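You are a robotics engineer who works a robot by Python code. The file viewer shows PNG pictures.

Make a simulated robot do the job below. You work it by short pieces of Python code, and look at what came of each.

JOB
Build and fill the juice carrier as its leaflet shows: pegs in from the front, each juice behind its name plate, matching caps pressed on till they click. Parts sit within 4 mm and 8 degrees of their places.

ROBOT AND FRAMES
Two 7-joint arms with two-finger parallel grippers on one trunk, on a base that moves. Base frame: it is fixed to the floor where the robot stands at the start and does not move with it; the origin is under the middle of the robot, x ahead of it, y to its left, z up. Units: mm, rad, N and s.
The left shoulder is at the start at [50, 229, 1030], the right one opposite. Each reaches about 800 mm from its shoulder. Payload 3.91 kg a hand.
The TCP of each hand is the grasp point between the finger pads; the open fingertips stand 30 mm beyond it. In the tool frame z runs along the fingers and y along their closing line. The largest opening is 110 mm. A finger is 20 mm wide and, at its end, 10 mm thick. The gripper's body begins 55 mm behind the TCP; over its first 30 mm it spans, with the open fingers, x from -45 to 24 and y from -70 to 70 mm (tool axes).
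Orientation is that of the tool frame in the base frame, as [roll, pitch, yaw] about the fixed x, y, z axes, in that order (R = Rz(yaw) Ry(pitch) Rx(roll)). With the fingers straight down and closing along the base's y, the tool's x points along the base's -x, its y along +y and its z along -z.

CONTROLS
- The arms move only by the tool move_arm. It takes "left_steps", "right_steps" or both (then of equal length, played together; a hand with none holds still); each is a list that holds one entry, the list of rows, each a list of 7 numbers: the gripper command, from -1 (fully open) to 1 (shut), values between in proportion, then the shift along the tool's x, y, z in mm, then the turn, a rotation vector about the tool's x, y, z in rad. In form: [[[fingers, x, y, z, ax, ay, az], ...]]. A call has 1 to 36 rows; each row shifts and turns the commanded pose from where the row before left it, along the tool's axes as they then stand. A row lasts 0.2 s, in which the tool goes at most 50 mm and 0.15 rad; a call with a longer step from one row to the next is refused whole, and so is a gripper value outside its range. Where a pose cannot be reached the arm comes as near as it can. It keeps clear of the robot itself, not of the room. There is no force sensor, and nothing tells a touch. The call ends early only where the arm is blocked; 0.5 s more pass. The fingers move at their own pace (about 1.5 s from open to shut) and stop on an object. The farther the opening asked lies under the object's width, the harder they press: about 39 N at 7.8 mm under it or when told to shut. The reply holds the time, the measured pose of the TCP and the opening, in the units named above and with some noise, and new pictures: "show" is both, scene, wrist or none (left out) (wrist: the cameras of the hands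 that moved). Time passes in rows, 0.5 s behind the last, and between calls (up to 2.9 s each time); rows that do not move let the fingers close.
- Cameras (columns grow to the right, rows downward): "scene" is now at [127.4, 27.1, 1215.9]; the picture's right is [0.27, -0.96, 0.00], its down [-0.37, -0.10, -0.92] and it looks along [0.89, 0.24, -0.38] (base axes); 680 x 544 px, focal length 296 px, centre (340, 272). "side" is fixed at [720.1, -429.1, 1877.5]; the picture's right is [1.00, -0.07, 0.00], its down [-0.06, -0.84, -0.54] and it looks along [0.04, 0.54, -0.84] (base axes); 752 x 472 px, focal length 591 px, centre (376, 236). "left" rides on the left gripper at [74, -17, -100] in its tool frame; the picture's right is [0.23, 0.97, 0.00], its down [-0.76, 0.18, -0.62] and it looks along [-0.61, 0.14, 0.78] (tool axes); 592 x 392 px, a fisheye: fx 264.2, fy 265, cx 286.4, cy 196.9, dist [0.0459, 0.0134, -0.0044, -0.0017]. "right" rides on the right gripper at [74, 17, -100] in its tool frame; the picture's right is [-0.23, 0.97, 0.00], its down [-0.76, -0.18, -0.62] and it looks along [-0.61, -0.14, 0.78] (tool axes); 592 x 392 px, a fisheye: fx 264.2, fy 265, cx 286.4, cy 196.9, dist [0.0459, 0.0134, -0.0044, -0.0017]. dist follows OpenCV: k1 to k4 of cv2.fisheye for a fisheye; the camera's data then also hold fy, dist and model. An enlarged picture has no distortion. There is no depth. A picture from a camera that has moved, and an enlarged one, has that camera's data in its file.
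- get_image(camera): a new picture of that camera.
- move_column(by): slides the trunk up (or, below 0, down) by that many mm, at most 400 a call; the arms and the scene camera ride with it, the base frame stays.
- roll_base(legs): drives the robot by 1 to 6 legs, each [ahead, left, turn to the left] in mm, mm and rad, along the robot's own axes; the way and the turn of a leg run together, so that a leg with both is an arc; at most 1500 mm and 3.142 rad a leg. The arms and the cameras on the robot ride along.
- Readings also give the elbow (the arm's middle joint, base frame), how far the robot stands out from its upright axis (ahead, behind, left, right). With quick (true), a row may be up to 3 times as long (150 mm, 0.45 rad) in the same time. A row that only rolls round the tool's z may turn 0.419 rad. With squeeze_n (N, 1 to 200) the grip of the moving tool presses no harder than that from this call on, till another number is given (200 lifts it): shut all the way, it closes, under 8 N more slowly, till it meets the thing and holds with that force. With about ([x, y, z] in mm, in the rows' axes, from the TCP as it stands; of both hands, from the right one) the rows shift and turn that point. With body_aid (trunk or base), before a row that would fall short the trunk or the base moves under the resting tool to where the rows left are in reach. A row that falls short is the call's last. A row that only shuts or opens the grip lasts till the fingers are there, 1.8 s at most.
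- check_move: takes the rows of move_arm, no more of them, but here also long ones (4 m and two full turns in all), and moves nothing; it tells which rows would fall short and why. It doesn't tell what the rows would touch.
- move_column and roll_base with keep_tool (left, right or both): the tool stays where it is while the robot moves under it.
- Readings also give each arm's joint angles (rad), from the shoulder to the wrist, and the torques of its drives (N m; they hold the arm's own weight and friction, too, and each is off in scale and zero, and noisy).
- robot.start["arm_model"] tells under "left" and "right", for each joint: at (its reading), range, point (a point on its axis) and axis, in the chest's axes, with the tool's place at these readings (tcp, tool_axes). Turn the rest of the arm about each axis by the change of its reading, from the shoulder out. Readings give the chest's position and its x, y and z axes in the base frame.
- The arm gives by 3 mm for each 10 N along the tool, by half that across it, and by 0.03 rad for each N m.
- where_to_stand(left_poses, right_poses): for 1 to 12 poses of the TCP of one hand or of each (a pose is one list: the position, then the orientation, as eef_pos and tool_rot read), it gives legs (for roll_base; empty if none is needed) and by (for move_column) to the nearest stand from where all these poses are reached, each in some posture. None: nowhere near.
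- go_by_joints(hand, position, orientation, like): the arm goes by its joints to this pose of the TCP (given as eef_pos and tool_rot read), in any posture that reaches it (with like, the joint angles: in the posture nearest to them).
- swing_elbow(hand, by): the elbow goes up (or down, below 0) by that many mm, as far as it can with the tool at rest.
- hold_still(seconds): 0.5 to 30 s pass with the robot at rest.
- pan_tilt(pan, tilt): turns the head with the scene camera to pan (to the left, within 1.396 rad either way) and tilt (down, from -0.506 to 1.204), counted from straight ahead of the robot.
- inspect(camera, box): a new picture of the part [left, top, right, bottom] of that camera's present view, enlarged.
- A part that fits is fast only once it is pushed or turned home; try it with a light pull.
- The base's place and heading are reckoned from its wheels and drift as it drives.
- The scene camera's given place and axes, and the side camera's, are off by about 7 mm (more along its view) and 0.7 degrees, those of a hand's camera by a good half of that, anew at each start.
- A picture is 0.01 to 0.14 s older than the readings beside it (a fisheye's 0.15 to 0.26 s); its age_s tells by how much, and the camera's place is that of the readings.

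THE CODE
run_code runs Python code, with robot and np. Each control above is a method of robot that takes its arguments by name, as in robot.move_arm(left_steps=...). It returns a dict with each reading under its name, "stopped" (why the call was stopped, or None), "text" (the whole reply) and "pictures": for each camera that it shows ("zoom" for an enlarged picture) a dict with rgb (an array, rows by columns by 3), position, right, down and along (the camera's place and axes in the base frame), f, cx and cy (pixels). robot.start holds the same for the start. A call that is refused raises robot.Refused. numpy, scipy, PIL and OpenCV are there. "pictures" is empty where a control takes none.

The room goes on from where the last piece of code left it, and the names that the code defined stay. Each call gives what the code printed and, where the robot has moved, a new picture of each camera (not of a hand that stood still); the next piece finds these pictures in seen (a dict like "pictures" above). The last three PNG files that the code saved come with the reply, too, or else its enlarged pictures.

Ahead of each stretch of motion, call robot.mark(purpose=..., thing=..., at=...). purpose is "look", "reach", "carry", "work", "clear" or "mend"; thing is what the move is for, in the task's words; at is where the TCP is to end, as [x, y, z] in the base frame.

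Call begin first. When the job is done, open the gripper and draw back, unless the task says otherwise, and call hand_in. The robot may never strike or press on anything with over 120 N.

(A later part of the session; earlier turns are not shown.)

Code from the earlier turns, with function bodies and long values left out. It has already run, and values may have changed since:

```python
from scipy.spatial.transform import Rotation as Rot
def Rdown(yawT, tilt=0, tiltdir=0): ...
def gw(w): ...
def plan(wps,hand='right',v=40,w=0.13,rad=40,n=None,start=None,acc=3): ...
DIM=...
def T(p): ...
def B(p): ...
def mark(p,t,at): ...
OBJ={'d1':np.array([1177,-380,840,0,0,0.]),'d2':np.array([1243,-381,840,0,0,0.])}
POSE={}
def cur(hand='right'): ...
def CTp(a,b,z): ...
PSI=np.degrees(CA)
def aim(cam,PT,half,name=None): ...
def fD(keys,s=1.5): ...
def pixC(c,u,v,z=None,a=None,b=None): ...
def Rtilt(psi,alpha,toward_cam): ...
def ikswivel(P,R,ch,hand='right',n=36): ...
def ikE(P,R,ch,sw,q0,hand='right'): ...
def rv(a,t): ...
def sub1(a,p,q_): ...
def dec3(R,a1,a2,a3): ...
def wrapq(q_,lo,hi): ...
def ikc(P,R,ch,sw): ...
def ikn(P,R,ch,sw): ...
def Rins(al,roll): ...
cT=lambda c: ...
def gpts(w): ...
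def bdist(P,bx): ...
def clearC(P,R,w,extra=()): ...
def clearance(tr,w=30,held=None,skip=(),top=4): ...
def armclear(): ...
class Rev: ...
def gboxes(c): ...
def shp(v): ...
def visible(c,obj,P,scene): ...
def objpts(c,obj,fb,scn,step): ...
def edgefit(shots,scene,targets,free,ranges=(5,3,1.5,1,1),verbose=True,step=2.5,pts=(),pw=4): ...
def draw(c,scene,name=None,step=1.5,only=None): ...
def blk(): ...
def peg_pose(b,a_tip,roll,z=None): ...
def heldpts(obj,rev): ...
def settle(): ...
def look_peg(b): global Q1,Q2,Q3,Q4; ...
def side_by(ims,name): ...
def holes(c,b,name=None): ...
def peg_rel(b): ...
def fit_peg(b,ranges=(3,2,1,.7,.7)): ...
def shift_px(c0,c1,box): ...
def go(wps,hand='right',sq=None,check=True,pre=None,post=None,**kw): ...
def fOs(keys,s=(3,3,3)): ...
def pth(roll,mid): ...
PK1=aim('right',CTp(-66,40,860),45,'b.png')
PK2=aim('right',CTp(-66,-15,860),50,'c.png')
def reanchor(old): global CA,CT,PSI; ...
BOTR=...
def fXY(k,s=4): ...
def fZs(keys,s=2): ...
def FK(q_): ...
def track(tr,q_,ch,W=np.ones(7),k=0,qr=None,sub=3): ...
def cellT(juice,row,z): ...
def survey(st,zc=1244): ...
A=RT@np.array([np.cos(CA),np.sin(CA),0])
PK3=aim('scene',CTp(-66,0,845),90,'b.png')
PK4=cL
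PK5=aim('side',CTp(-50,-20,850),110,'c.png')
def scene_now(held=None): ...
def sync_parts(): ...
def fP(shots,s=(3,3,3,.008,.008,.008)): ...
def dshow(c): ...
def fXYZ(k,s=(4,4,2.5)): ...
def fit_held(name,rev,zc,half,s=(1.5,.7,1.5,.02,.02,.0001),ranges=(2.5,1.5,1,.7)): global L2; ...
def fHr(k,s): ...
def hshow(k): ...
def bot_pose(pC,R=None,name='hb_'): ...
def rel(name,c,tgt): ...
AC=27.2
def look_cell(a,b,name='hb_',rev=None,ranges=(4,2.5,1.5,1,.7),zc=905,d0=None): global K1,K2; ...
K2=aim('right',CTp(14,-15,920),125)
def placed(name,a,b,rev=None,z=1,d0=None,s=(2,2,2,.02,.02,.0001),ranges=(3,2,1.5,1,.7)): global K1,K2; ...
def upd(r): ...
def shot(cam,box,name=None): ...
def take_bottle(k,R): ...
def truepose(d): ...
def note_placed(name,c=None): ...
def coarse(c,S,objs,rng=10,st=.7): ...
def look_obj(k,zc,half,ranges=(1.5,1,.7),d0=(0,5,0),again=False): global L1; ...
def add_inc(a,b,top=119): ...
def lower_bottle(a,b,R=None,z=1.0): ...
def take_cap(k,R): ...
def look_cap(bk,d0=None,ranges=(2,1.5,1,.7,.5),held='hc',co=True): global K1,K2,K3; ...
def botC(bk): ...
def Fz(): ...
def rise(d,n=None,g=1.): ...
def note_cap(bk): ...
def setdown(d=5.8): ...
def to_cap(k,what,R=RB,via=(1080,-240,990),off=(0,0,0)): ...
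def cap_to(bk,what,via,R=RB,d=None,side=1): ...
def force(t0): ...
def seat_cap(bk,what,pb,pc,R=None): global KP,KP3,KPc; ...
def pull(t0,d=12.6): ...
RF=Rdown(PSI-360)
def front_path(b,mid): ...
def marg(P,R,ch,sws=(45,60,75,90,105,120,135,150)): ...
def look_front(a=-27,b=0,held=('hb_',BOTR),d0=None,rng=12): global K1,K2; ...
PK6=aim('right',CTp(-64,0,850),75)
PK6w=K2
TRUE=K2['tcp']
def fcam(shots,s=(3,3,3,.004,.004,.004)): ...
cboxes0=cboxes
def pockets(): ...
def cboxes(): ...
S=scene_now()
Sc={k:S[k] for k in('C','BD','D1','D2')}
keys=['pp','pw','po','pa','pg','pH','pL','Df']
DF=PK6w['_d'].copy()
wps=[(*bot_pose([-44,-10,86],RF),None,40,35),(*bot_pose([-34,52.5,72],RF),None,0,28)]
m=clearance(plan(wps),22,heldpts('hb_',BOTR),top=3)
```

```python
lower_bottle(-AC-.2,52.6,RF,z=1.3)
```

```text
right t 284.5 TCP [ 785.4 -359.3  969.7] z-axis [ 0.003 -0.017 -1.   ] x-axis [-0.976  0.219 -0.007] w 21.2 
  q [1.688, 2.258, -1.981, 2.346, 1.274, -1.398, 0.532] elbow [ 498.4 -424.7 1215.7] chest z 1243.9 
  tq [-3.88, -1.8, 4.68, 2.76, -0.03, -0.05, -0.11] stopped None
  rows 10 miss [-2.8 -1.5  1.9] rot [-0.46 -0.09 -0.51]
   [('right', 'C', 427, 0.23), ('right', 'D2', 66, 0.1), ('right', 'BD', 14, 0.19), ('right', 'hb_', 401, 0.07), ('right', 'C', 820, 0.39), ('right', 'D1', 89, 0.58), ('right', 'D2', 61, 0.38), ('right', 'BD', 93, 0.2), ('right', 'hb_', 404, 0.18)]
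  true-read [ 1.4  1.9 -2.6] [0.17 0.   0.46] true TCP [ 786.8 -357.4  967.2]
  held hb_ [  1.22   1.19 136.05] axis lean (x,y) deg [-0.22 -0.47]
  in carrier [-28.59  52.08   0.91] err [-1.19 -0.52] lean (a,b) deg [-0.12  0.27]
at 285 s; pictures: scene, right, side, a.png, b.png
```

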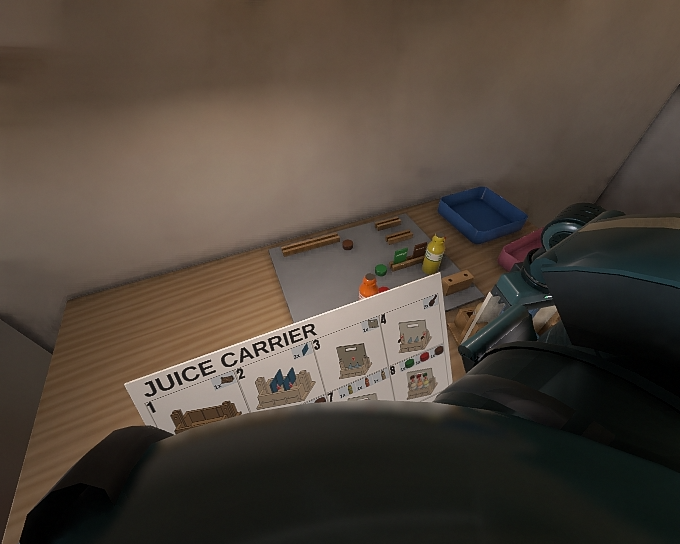

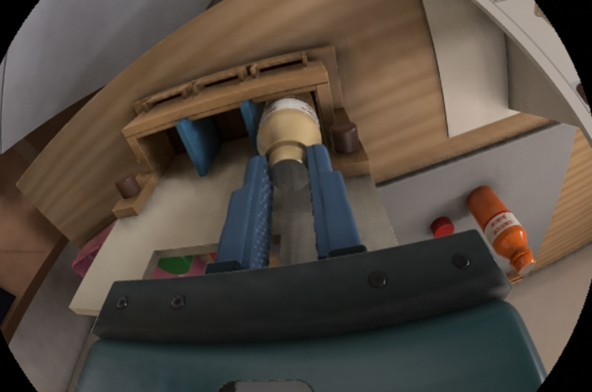

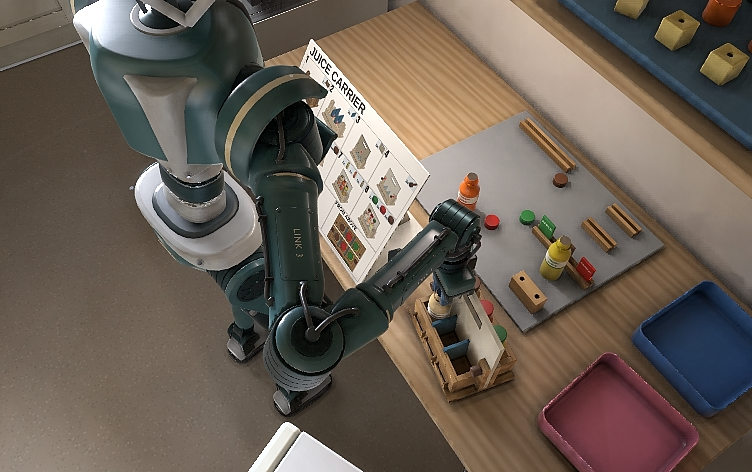

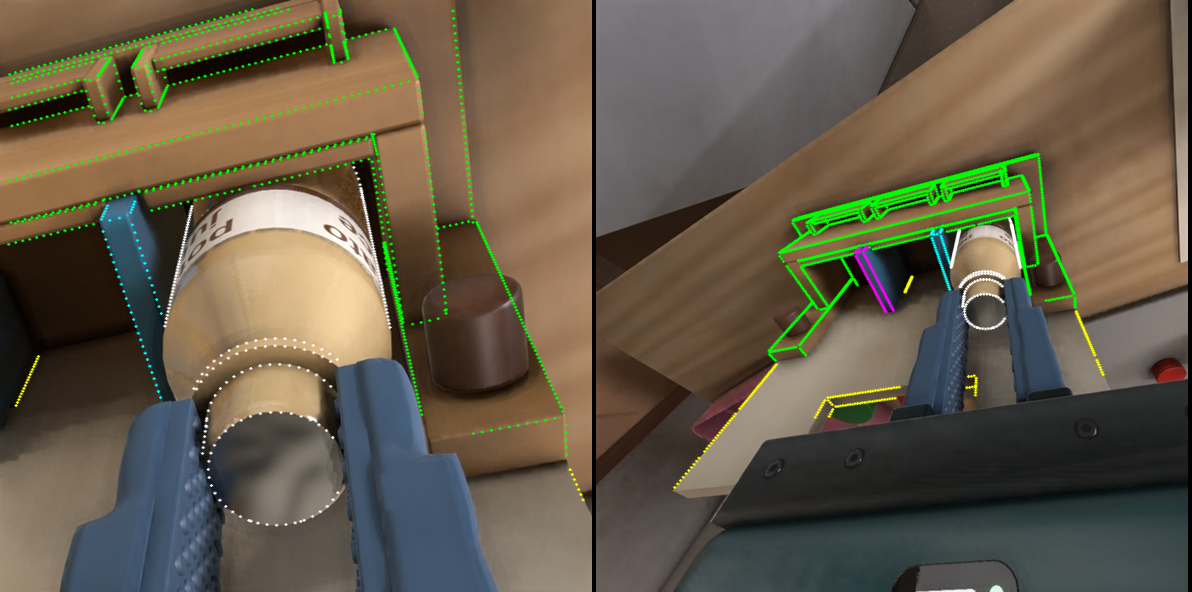

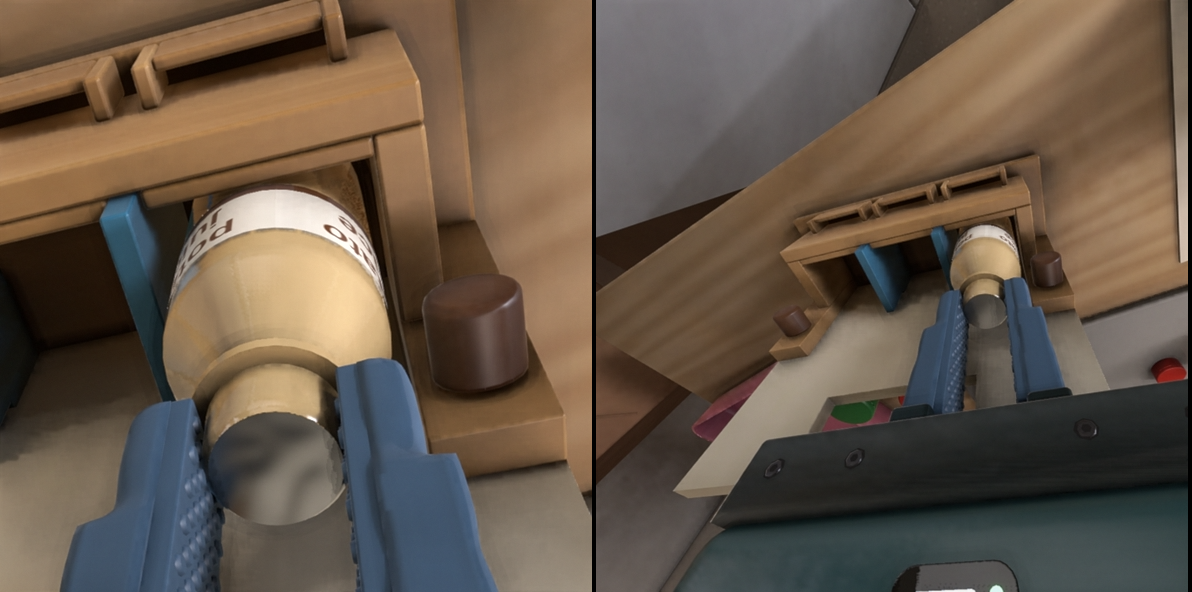

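```python
note_placed('potatoF');add_inc(-28,52)
P,R=cur();k='carrot2';RC2=Rdown(PSI-335);Pg=B(OBJ[k][:3]+[4,-3,163])
mark('clear','potato juice bottle',T(P)+[0,0,35])
wps=[(P+[0,0,22],R,None,5,14),(P+[0,0,100]-3*A,R,gw(42),22),(B([950,-240,1062]),RC2,None,50),(Pg,RC2,gw(42))]
m=clearance(plan(wps)[2:],42,top=4);mark('reach','carrot juice bottle',T(Pg)-[0,0,25])
if m>6 and go(wps,pre=gw(36)): armclear();look_obj(k,85,55,d0=(-4,4,0))
```

```text
clear 11 [(('fing+', 'carrier'), 13, 0), (('fing-', 'carrier'), 13, 0), (('tip+', 'carrier'), 14, 0), (('tip-', 'carrier'), 14, 0)]
right t 288.5 TCP [ 992.7 -184.5  996. ] z-axis [ 0.001 -0.001 -1.   ] x-axis [-0.975 -0.22  -0.001] w 42.2 
  q [1.578, 1.243, -1.778, 1.981, 1.491, -1.386, 0.705] elbow [ 798.6 -411.5 1243.9] chest z 1246.3 
  tq [6.87, 0.16, 5.75, 1.82, -0.01, -0.03, -0.19] stopped None
  rows 14 miss [ 1.3 -4.2  0.9] rot [-0.08 -0.07 -0.11]
  forearm [('leaflet5', 97), ('strut2', 132)]  upper [('shelf', 128), ('leaflet5', 144)]
   [('right', 'carrot2', 448, 0.14)]
  true-read [-4.5  3.7  0.4] [0.03 0.01 0.  ] true TCP [ 987.9 -181.   996.7]
carrot2 in tool [  0.1   3.8 164.6]
at 289 s; pictures: scene, right, side, a.png
```

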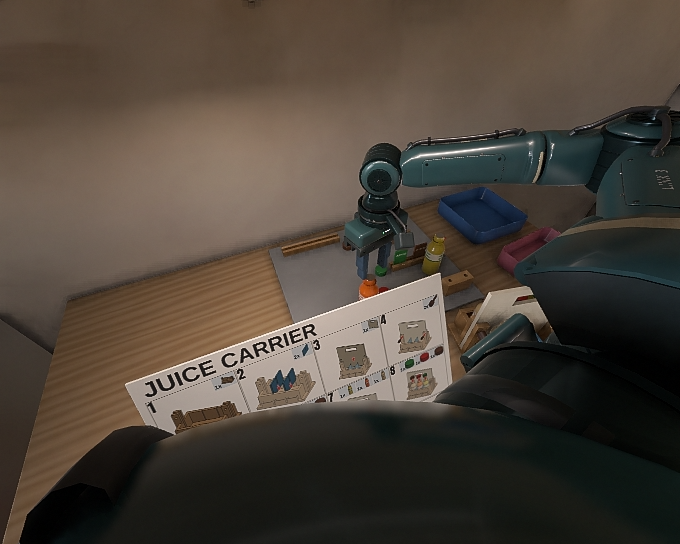

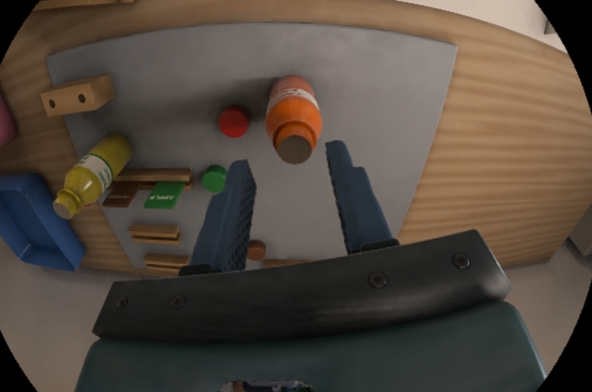

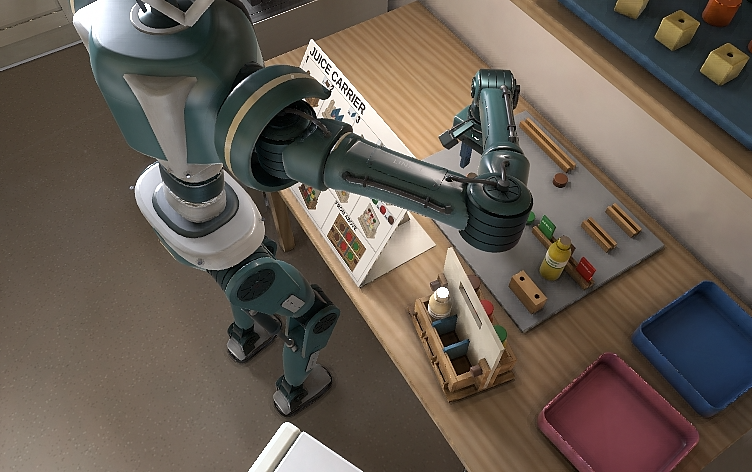

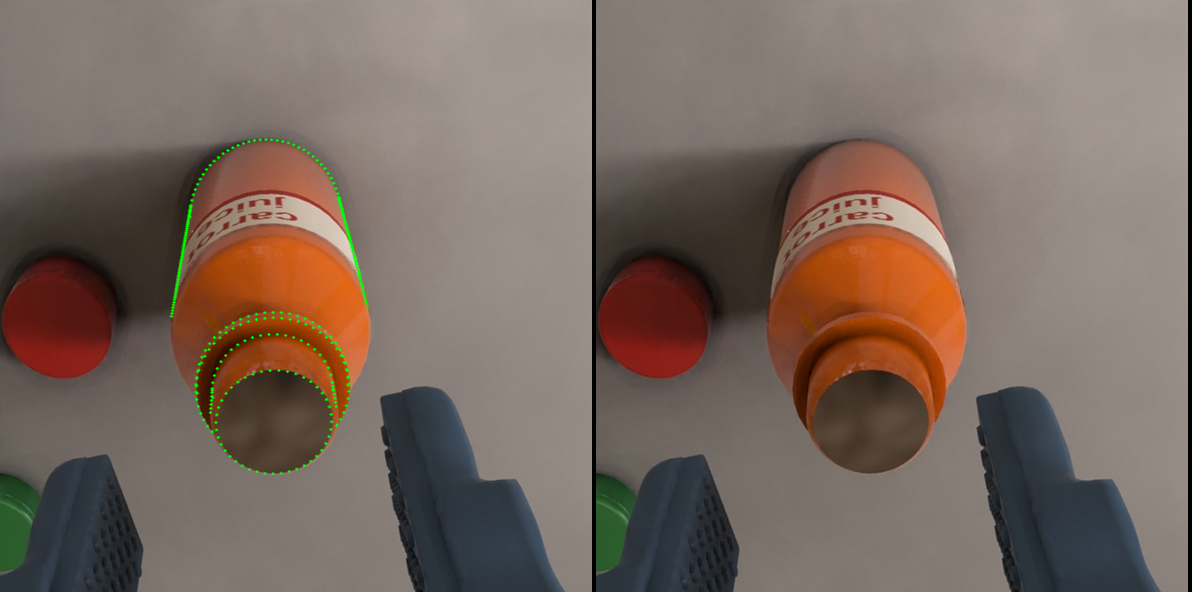

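```python
PLV=aim('right',[1089,-340,875],70)
if take_bottle(k,RC2):
    cur();truepose((1,1.5,-.5));wps=front_path(0,[([950,-300,1045],345)])
    m=clearance(plan(wps)[2:],22,heldpts('hb_',BOTR),top=5);mark('carry','carrot juice bottle',cellT('carrot','front',967))
    if m>4 and go(wps): armclear();look_cell(-AC,0,d0=DF)
```

```text
right t 291.2 TCP [ 989.9 -179.8  970.5] z-axis [ 0.002 -0.001 -1.   ] x-axis [-0.975 -0.22  -0.002] w 21.4 
  q [1.518, 1.218, -1.798, 1.97, 1.442, -1.323, 0.73] elbow [ 801.6 -405.2 1237.9] chest z 1246.3 
  tq [7.27, -0.03, 5.43, 1.72, 0.07, -0.08, -0.11] stopped None
  rows 5 miss [ 2.5 -2.5  1.4] rot [-0.06 -0.1  -0.1 ]
   [('right', 'hb_', 355, 0.12)]
  held hb_ [  0.02  -1.61 136.85] axis lean (x,y) deg [-0.22  0.92]
  clear 21 [(('held', 'carrier'), 7, 16), (('tip-', 'carrier'), 21, 20), (('tip+', 'carrier'), 21, 20), (('fing-', 'carrier'), 27, 20), (('fing+', 'carrier'), 27, 20)]
right t 296.7 TCP [ 768.  -409.2 1039.2] z-axis [ 0.001  0.02  -1.   ] x-axis [-0.979  0.206  0.003] w 21.4 
  q [1.717, 2.375, -1.691, 2.251, 1.496, -1.62, 0.271] elbow [ 466.1 -411.7 1214.9] chest z 1248.6 
  tq [-4.21, -1.46, 5.52, 1.55, 0.14, -0.12, -0.17] stopped None
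  rows 23 miss [-0.5 -1.3  0.1] rot [0.27 0.34 0.27]
  forearm [('shelf', 168), ('board', 173)]  upper [('leaflet5', 193), ('leaflet4', 208)]
   [('right', 'C', 312, 0.24), ('right', 'D1', 54, 0.11), ('right', 'D2', 71, 0.12), ('right', 'BD', 12, 0.28), ('right', 'hb_', 440, 0.07), ('right', 'C', 776, 0.33), ('right', 'D1', 58, 0.19), ('right', 'D2', 68, 0.29), ('right', 'BD', 164, 0.1), ('right', 'hb_', 480, 0.12)]
  true-read [ 2.4  2.7 -2.3] [ 0.07 -0.07  0.41] true TCP [ 770.3 -406.9 1037.1]
  held hb_ [ -0.26  -1.85 136.7 ] axis lean (x,y) deg [-0.08  1.15]
  in carrier [-33.91   1.78  70.18] err [-6.71  1.78] lean (a,b) deg [ 0.17 -0.05]
at 297 s; pictures: scene, right, side, a.png, b.png
```

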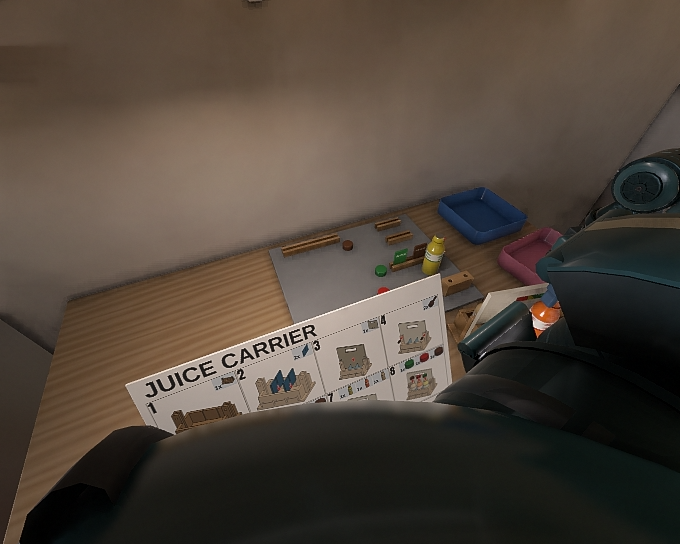

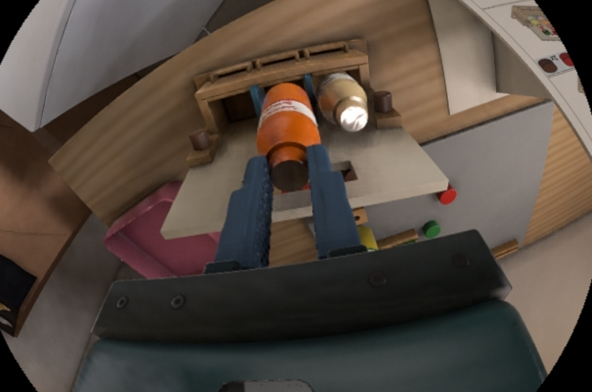

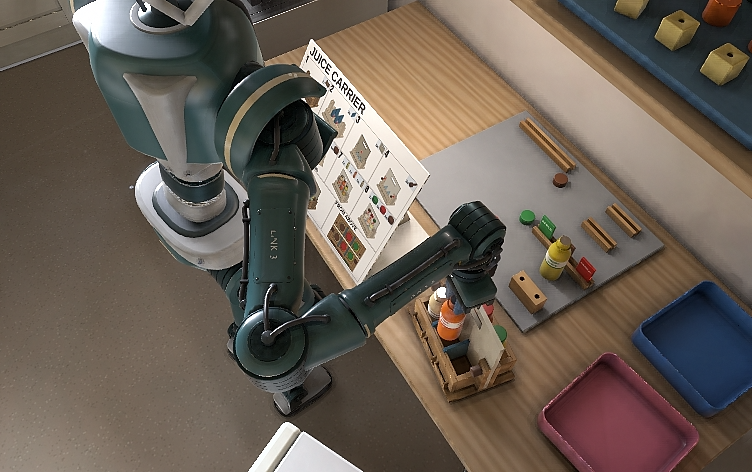

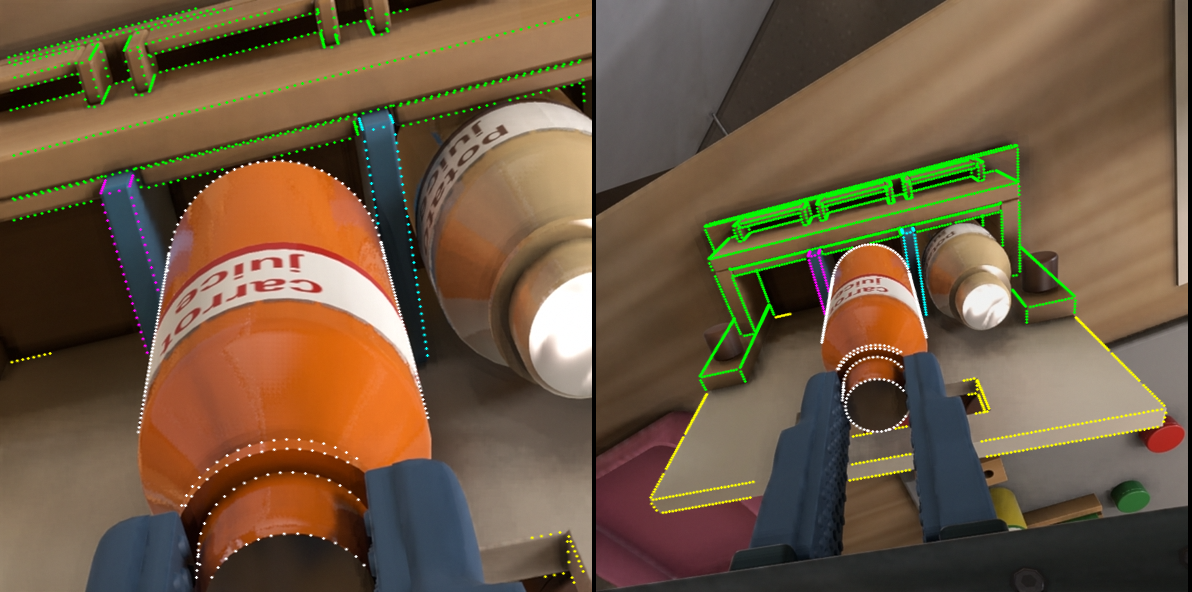

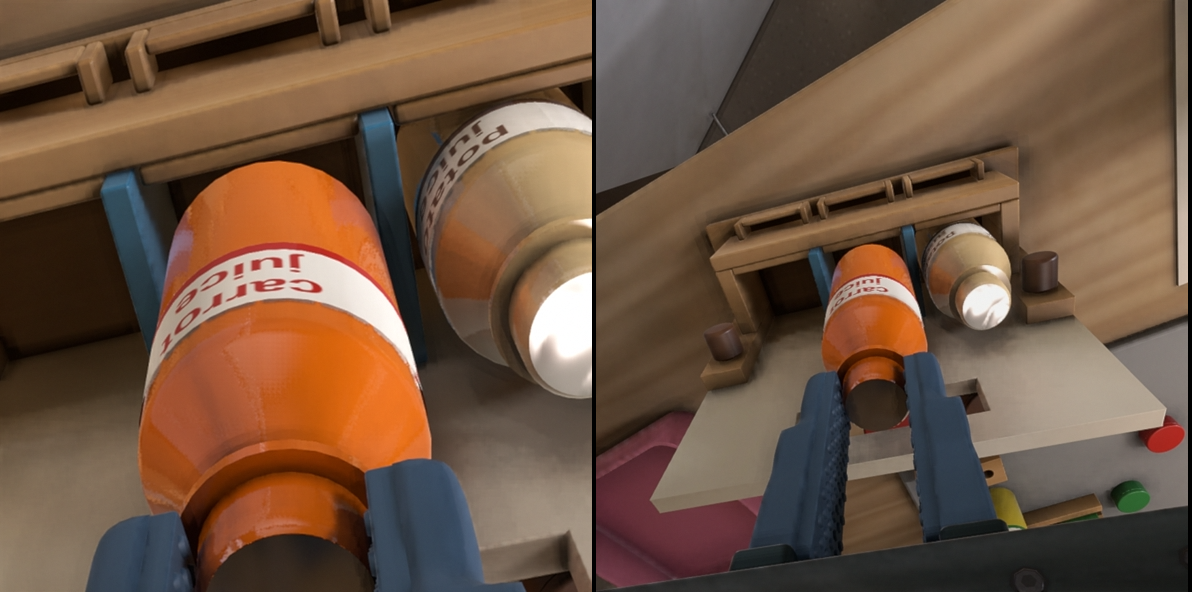

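```python
lower_bottle(-AC,0.2,RF,z=1.2)
```

```text
right t 299.5 TCP [ 774.  -411.4  970.9] z-axis [ 0.009  0.014 -1.   ] x-axis [-0.975  0.223 -0.006] w 21.4 
  q [1.724, 2.351, -1.934, 2.192, 1.349, -1.421, 0.283] elbow [ 475.2 -415.5 1206.7] chest z 1244.5 
  tq [-4.46, -2.04, 5.43, 2.53, 0.05, -0.02, -0.08] stopped None
  rows 10 miss [-2.2 -1.7  2.8] rot [-0.28 -0.21 -0.7 ]
   [('right', 'C', 352, 0.24), ('right', 'D1', 67, 0.15), ('right', 'D2', 89, 0.05), ('right', 'BD', 10, 0.06), ('right', 'hb_', 421, 0.07), ('right', 'C', 778, 0.52), ('right', 'D1', 62, 0.4), ('right', 'D2', 87, 0.28), ('right', 'BD', 76, 0.13), ('right', 'hb_', 405, 0.19)]
  true-read [ 1.4  0.5 -1.8] [0.09 0.05 0.23] true TCP [ 775.5 -410.8  969.3]
  held hb_ [ -0.37  -1.84 136.7 ] axis lean (x,y) deg [-0.02  1.16]
  in carrier [-26.88  -1.39   2.38] err [ 0.32 -1.59] lean (a,b) deg [-0.29  0.16]
at 300 s; pictures: scene, right, side, a.png, b.png
```

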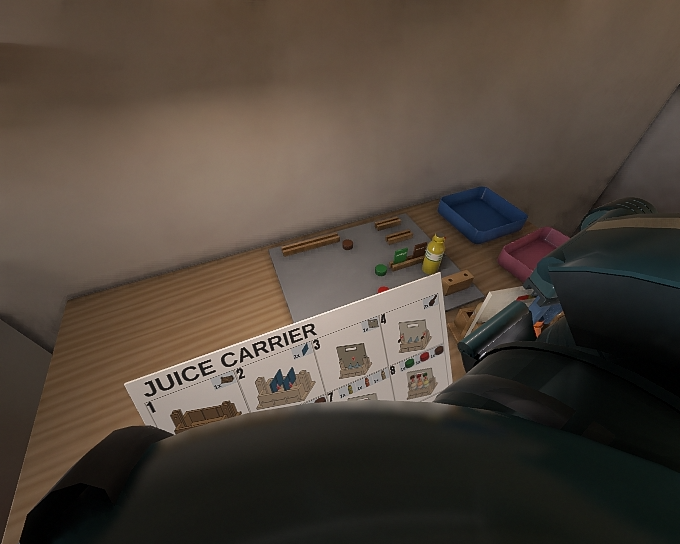

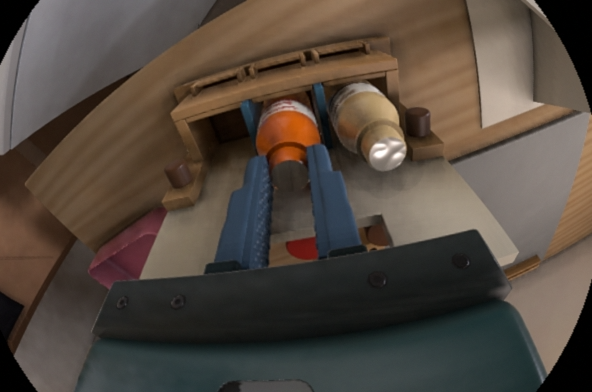

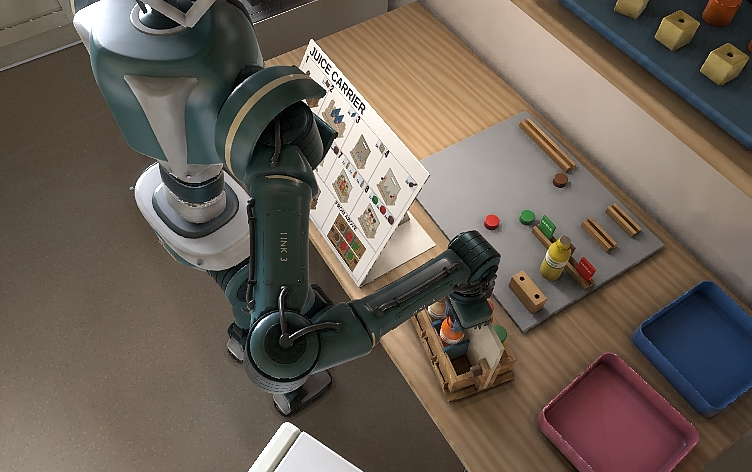

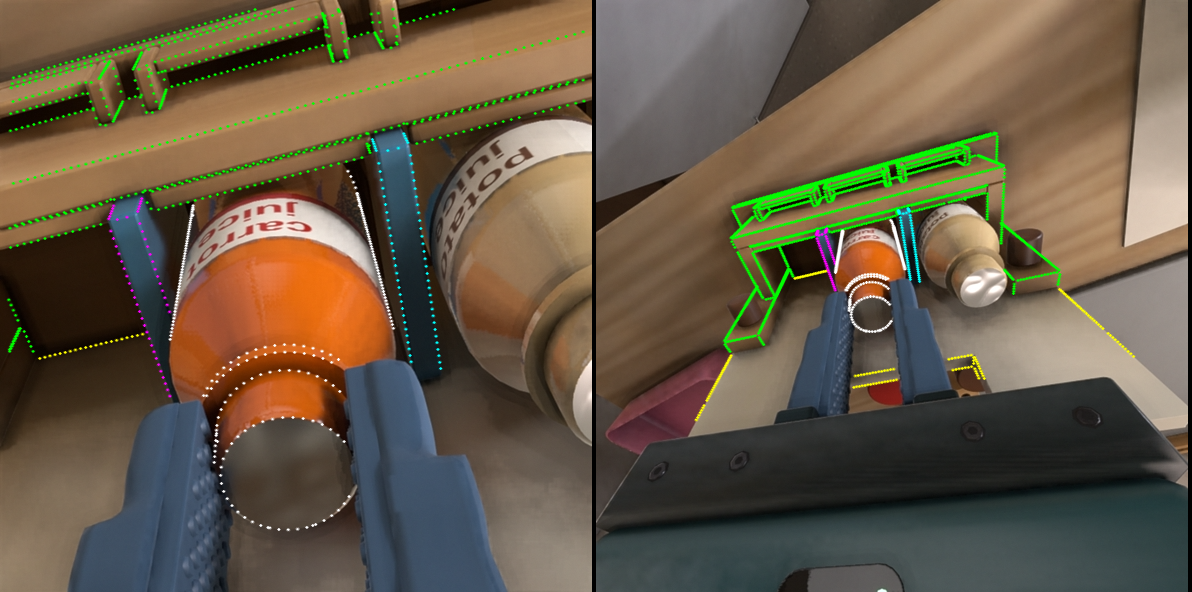

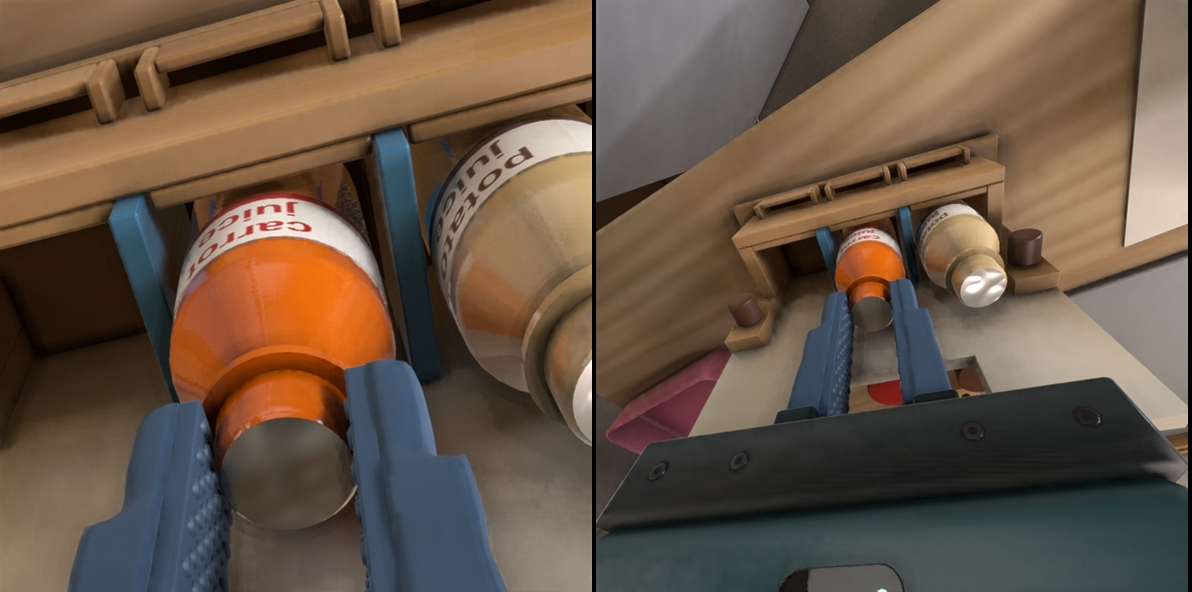

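```python
note_placed('carrotF');add_inc(-27,-1)
P,R=cur();k='apple2';Pg=B(OBJ[k][:3]+[1,0,163])
mark('clear','carrot juice bottle',T(P)+[0,0,35])
wps=[(P+[0,0,22],R,None,5,14),(P+[0,0,98]-3*A,R,gw(42),22),(B([985,-397,1060]),RF,None,50),(Pg,RF,gw(42))]
m=clearance(plan(wps)[2:],42,top=4);mark('reach','apple juice bottle',T(Pg)-[0,0,25])
if m>6 and go(wps,pre=gw(36)): armclear();look_obj(k,85,55,d0=(0,3,0));PLW=aim('right',[1089,-380,875],95,'b.png')
```

```text
clear 11 [(('fing+', 'carrier'), 12, 0), (('fing-', 'carrier'), 13, 0), (('tip+', 'carrier'), 13, 0), (('tip-', 'carrier'), 14, 0)]
right t 303.5 TCP [1043.9 -393.6  995.8] z-axis [-0.004  0.001 -1.   ] x-axis [-0.977  0.214  0.004] w 42.0 
  q [1.562, 1.415, -1.756, 1.438, 1.597, -1.382, 0.417] elbow [ 750.6 -433.8 1245.7] chest z 1247.2 
  tq [5.94, 0.17, 5.54, 1.08, -0.05, -0.01, -0.06] stopped None
  rows 14 miss [-0.4 -1.2  0.1] rot [ 0.05  0.23 -0.21]
  forearm [('shelf', 141), ('board', 171)]  upper [('shelf', 153), ('leaflet5', 162)]
   [('right', 'apple2', 455, 0.16)]
  true-read [0.8 3.5 1. ] [ 0.04 -0.01 -0.  ] true TCP [1044.3 -389.8  996.8]
apple2 in tool [ -0.2  -2.6 164.2]
at 304 s; pictures: scene, right, side, a.png, b.png
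```

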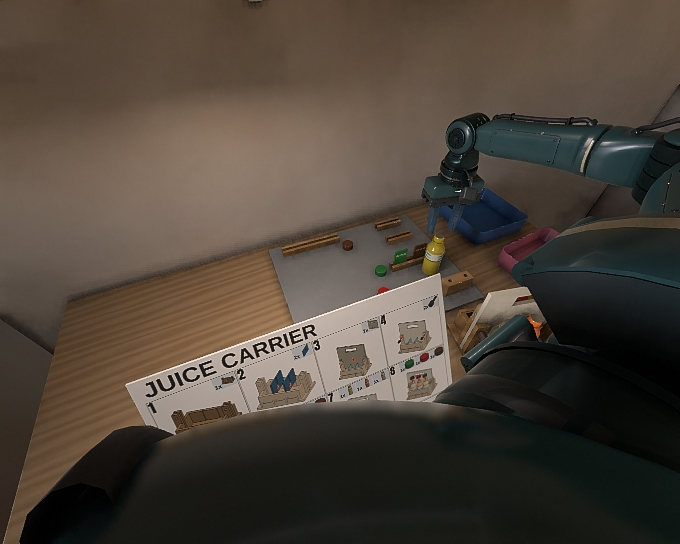

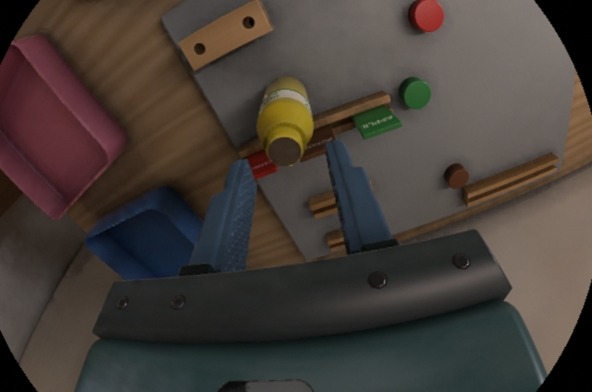

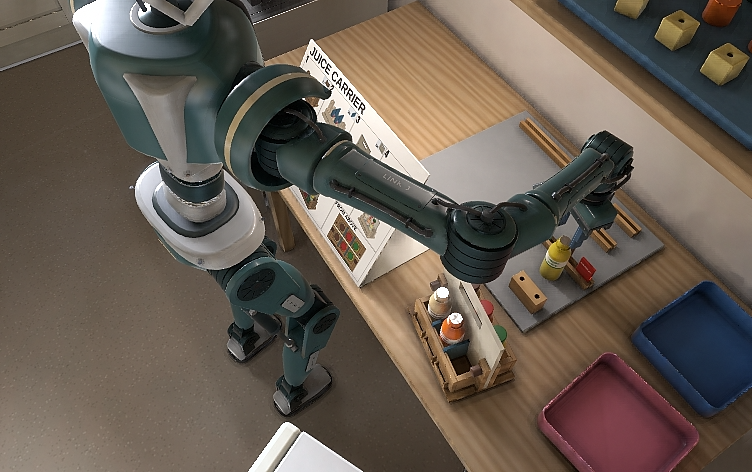

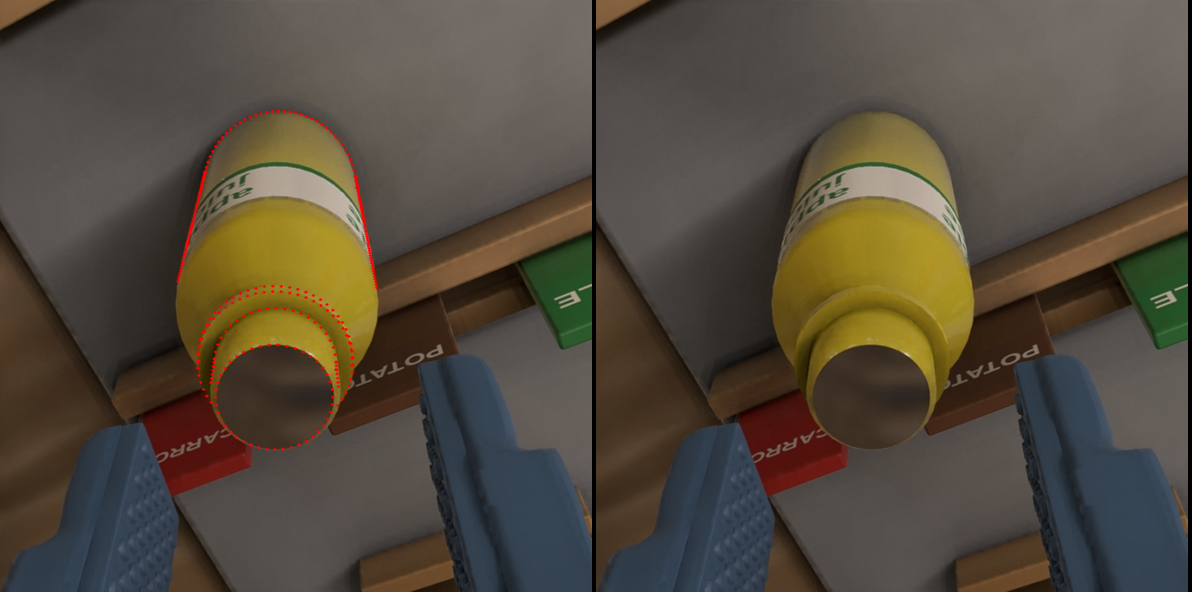

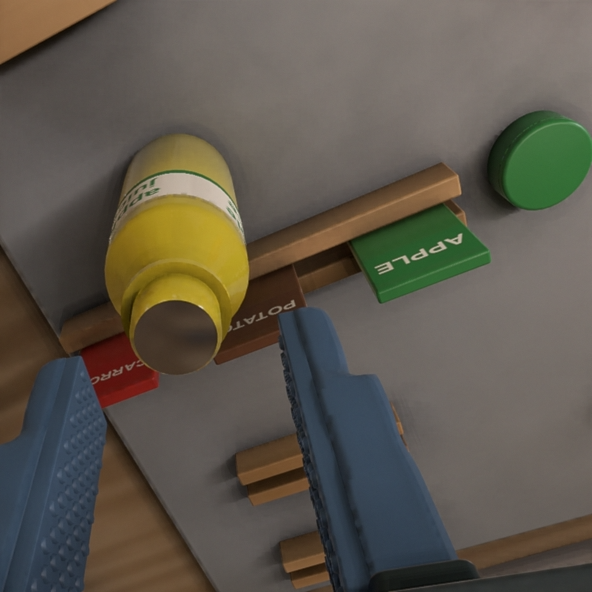

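```python
fP([PLW])[1](L1['_d'].copy())
if take_bottle(k,RF):
    cur();truepose((1.5,2,-1));P,R=cur()
    wps=[(P+[0,0,32],R,None,12,20),(B([990,-455,1048]),RF,None,50),(*bot_pose([62,-165,92],RF),None,55),(*bot_pose([-74,-165,104],RF),None,55),(*bot_pose([-66,-70,94],RF),None,20,30),(*bot_pose([-35,-52,72],RF),None,0,15)]
    m=clearance(plan(wps)[2:],22,heldpts('hb_',BOTR),top=5);mark('carry','apple juice bottle',cellT('apple','front',967))
    if m>3 and go(wps): armclear();look_cell(-AC,-52.5,d0=DF)
```

```text
right t 305.9 TCP [1042.4 -397.1  969.2] z-axis [-0.003  0.    -1.   ] x-axis [-0.977  0.212  0.003] w 21.7 
  q [1.501, 1.401, -1.773, 1.41, 1.604, -1.304, 0.401] elbow [ 757.2 -431.4 1236.8] chest z 1247.2 
  tq [6.25, 0.67, 5.55, 0.83, 0.0, -0.09, -0.08] stopped None
  rows 5 miss [-0.9 -4.6 -0.5] rot [ 0.01  0.19 -0.07]
   [('right', 'hb_', 369, 0.06)]
  held hb_ [  0.12   1.06 136.4 ] axis lean (x,y) deg [ 0.3  -0.35]
  clear 18 [(('held', 'carrier'), 5, 16), (('tip-', 'carrier'), 20, 17), (('tip+', 'carrier'), 20, 17), (('held', 'plates'), 23, 0), (('held', 'block'), 26, 1)]
right t 310.7 TCP [ 758.2 -461.9 1038.9] z-axis [-0.006 -0.007 -1.   ] x-axis [-0.977  0.211  0.005] w 21.4 
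  q [1.712, 2.395, -1.655, 2.1, 1.482, -1.639, 0.101] elbow [ 461.6 -405.9 1213.7] chest z 1244.5 
  tq [-4.66, -1.6, 5.87, 1.6, -0.02, -0.05, -0.17] stopped None
  rows 20 miss [-0.7 -3.3  0.3] rot [-0.11 -0.02 -0.04]
  forearm [('board', 173), ('shelf', 173)]  upper [('leaflet5', 189), ('leaflet4', 203)]
   [('right', 'C', 344, 0.22), ('right', 'D1', 95, 0.07), ('right', 'BD', 18, 0.18), ('right', 'hb_', 445, 0.07), ('right', 'C', 702, 0.4), ('right', 'D1', 88, 0.22), ('right', 'D2', 71, 0.43), ('right', 'BD', 191, 0.17), ('right', 'hb_', 475, 0.14)]
  true-read [ 0.9  1.7 -0.4] [ 0.07 -0.07  0.36] true TCP [ 759.  -460.3 1038.8]
  held hb_ [  0.34   1.09 136.29] axis lean (x,y) deg [ 0.21 -0.37]
  in carrier [-34.32 -53.52  72.28] err [-7.12 -1.02] lean (a,b) deg [-0.09 -0.03]
at 311 s; pictures: scene, right, side, a.png, b.png
```

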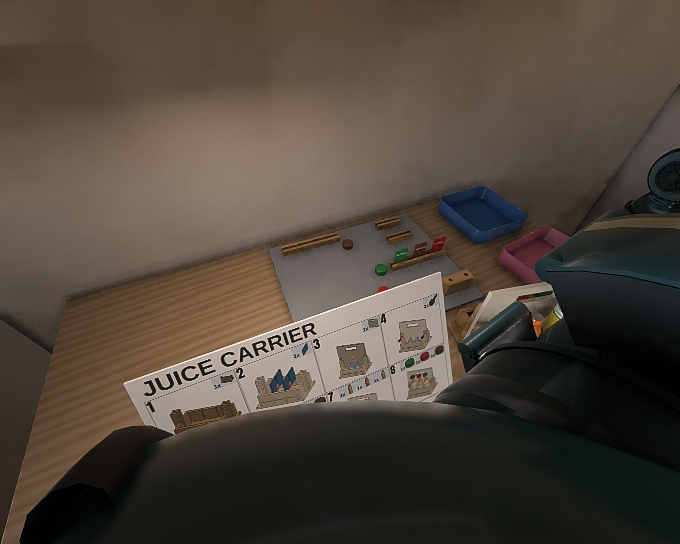

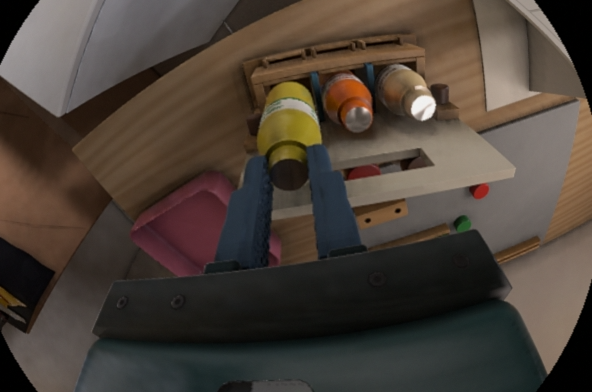

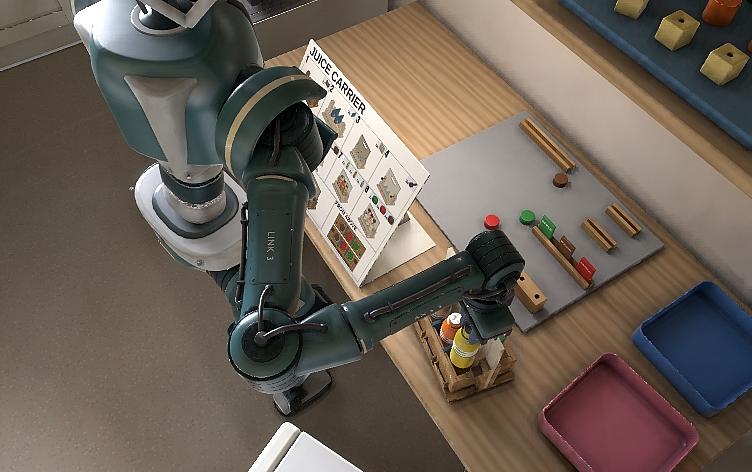

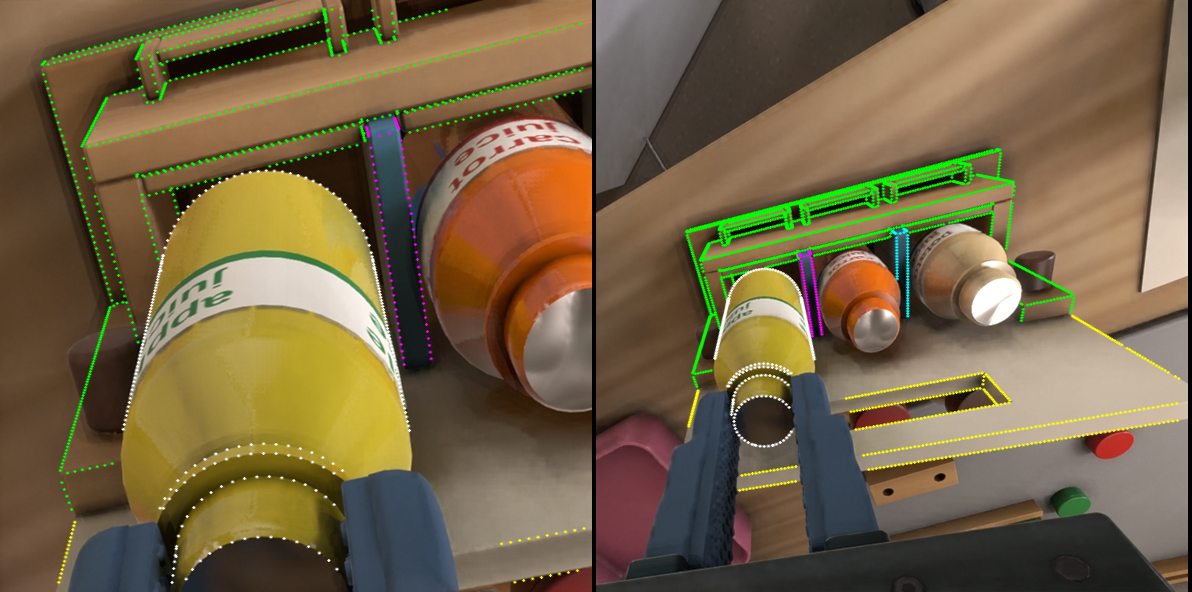

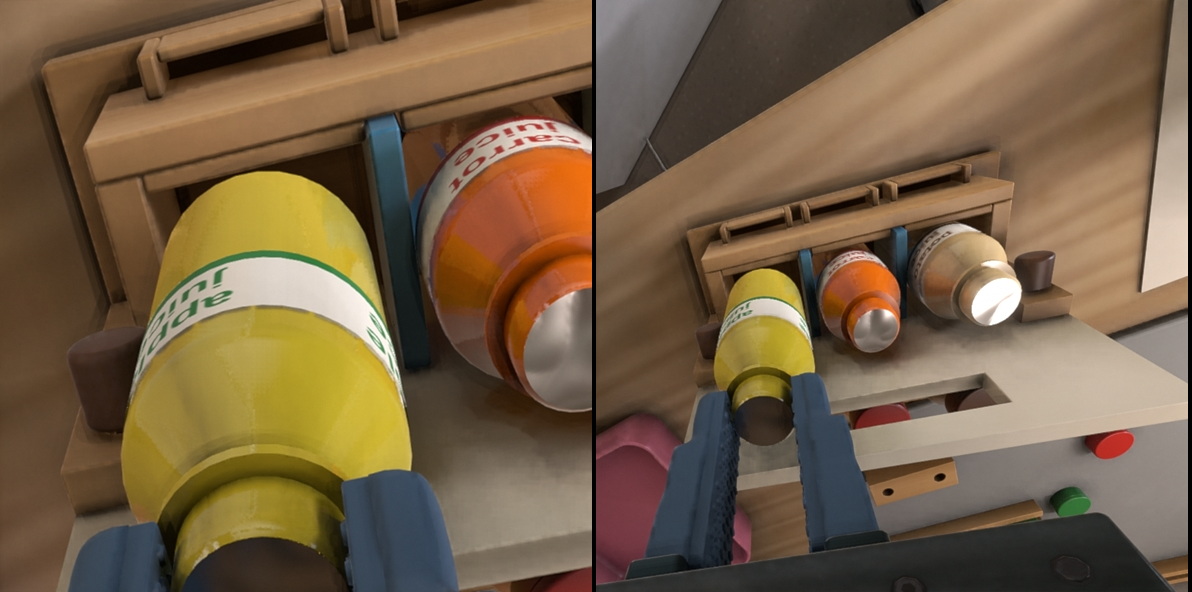

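```python
lower_bottle(-AC,-52.5,RF,z=1.0)
```

```text
right t 313.6 TCP [ 764.3 -459.9  969.3] z-axis [-0.004 -0.008 -1.   ] x-axis [-0.977  0.211  0.002] w 21.4 
  q [1.759, 2.37, -1.915, 2.049, 1.346, -1.45, 0.11] elbow [ 471.6 -409.9 1201.4] chest z 1246.3 
  tq [-5.18, -2.49, 4.72, 1.74, 0.05, 0.0, -0.11] stopped None
  rows 11 miss [-2.1  0.8  1.8] rot [-0.16 -0.06 -0.01]
   [('right', 'C', 336, 0.24), ('right', 'D1', 89, 0.12), ('right', 'hb_', 410, 0.07), ('right', 'C', 726, 0.69), ('right', 'D1', 81, 0.38), ('right', 'D2', 68, 0.34), ('right', 'BD', 87, 0.11), ('right', 'hb_', 406, 0.48)]
  true-read [ 1.3  0.2 -0.8] [ 0.02 -0.01  0.3 ] true TCP [ 765.6 -459.8  968.4]
  held hb_ [  0.39   1.02 136.21] axis lean (x,y) deg [ 0.19 -0.37]
  in carrier [-28.07 -52.03   2.02] err [-0.87  0.47] lean (a,b) deg [-0.05  0.09]
at 314 s; pictures: scene, right, side, a.png, b.png
```

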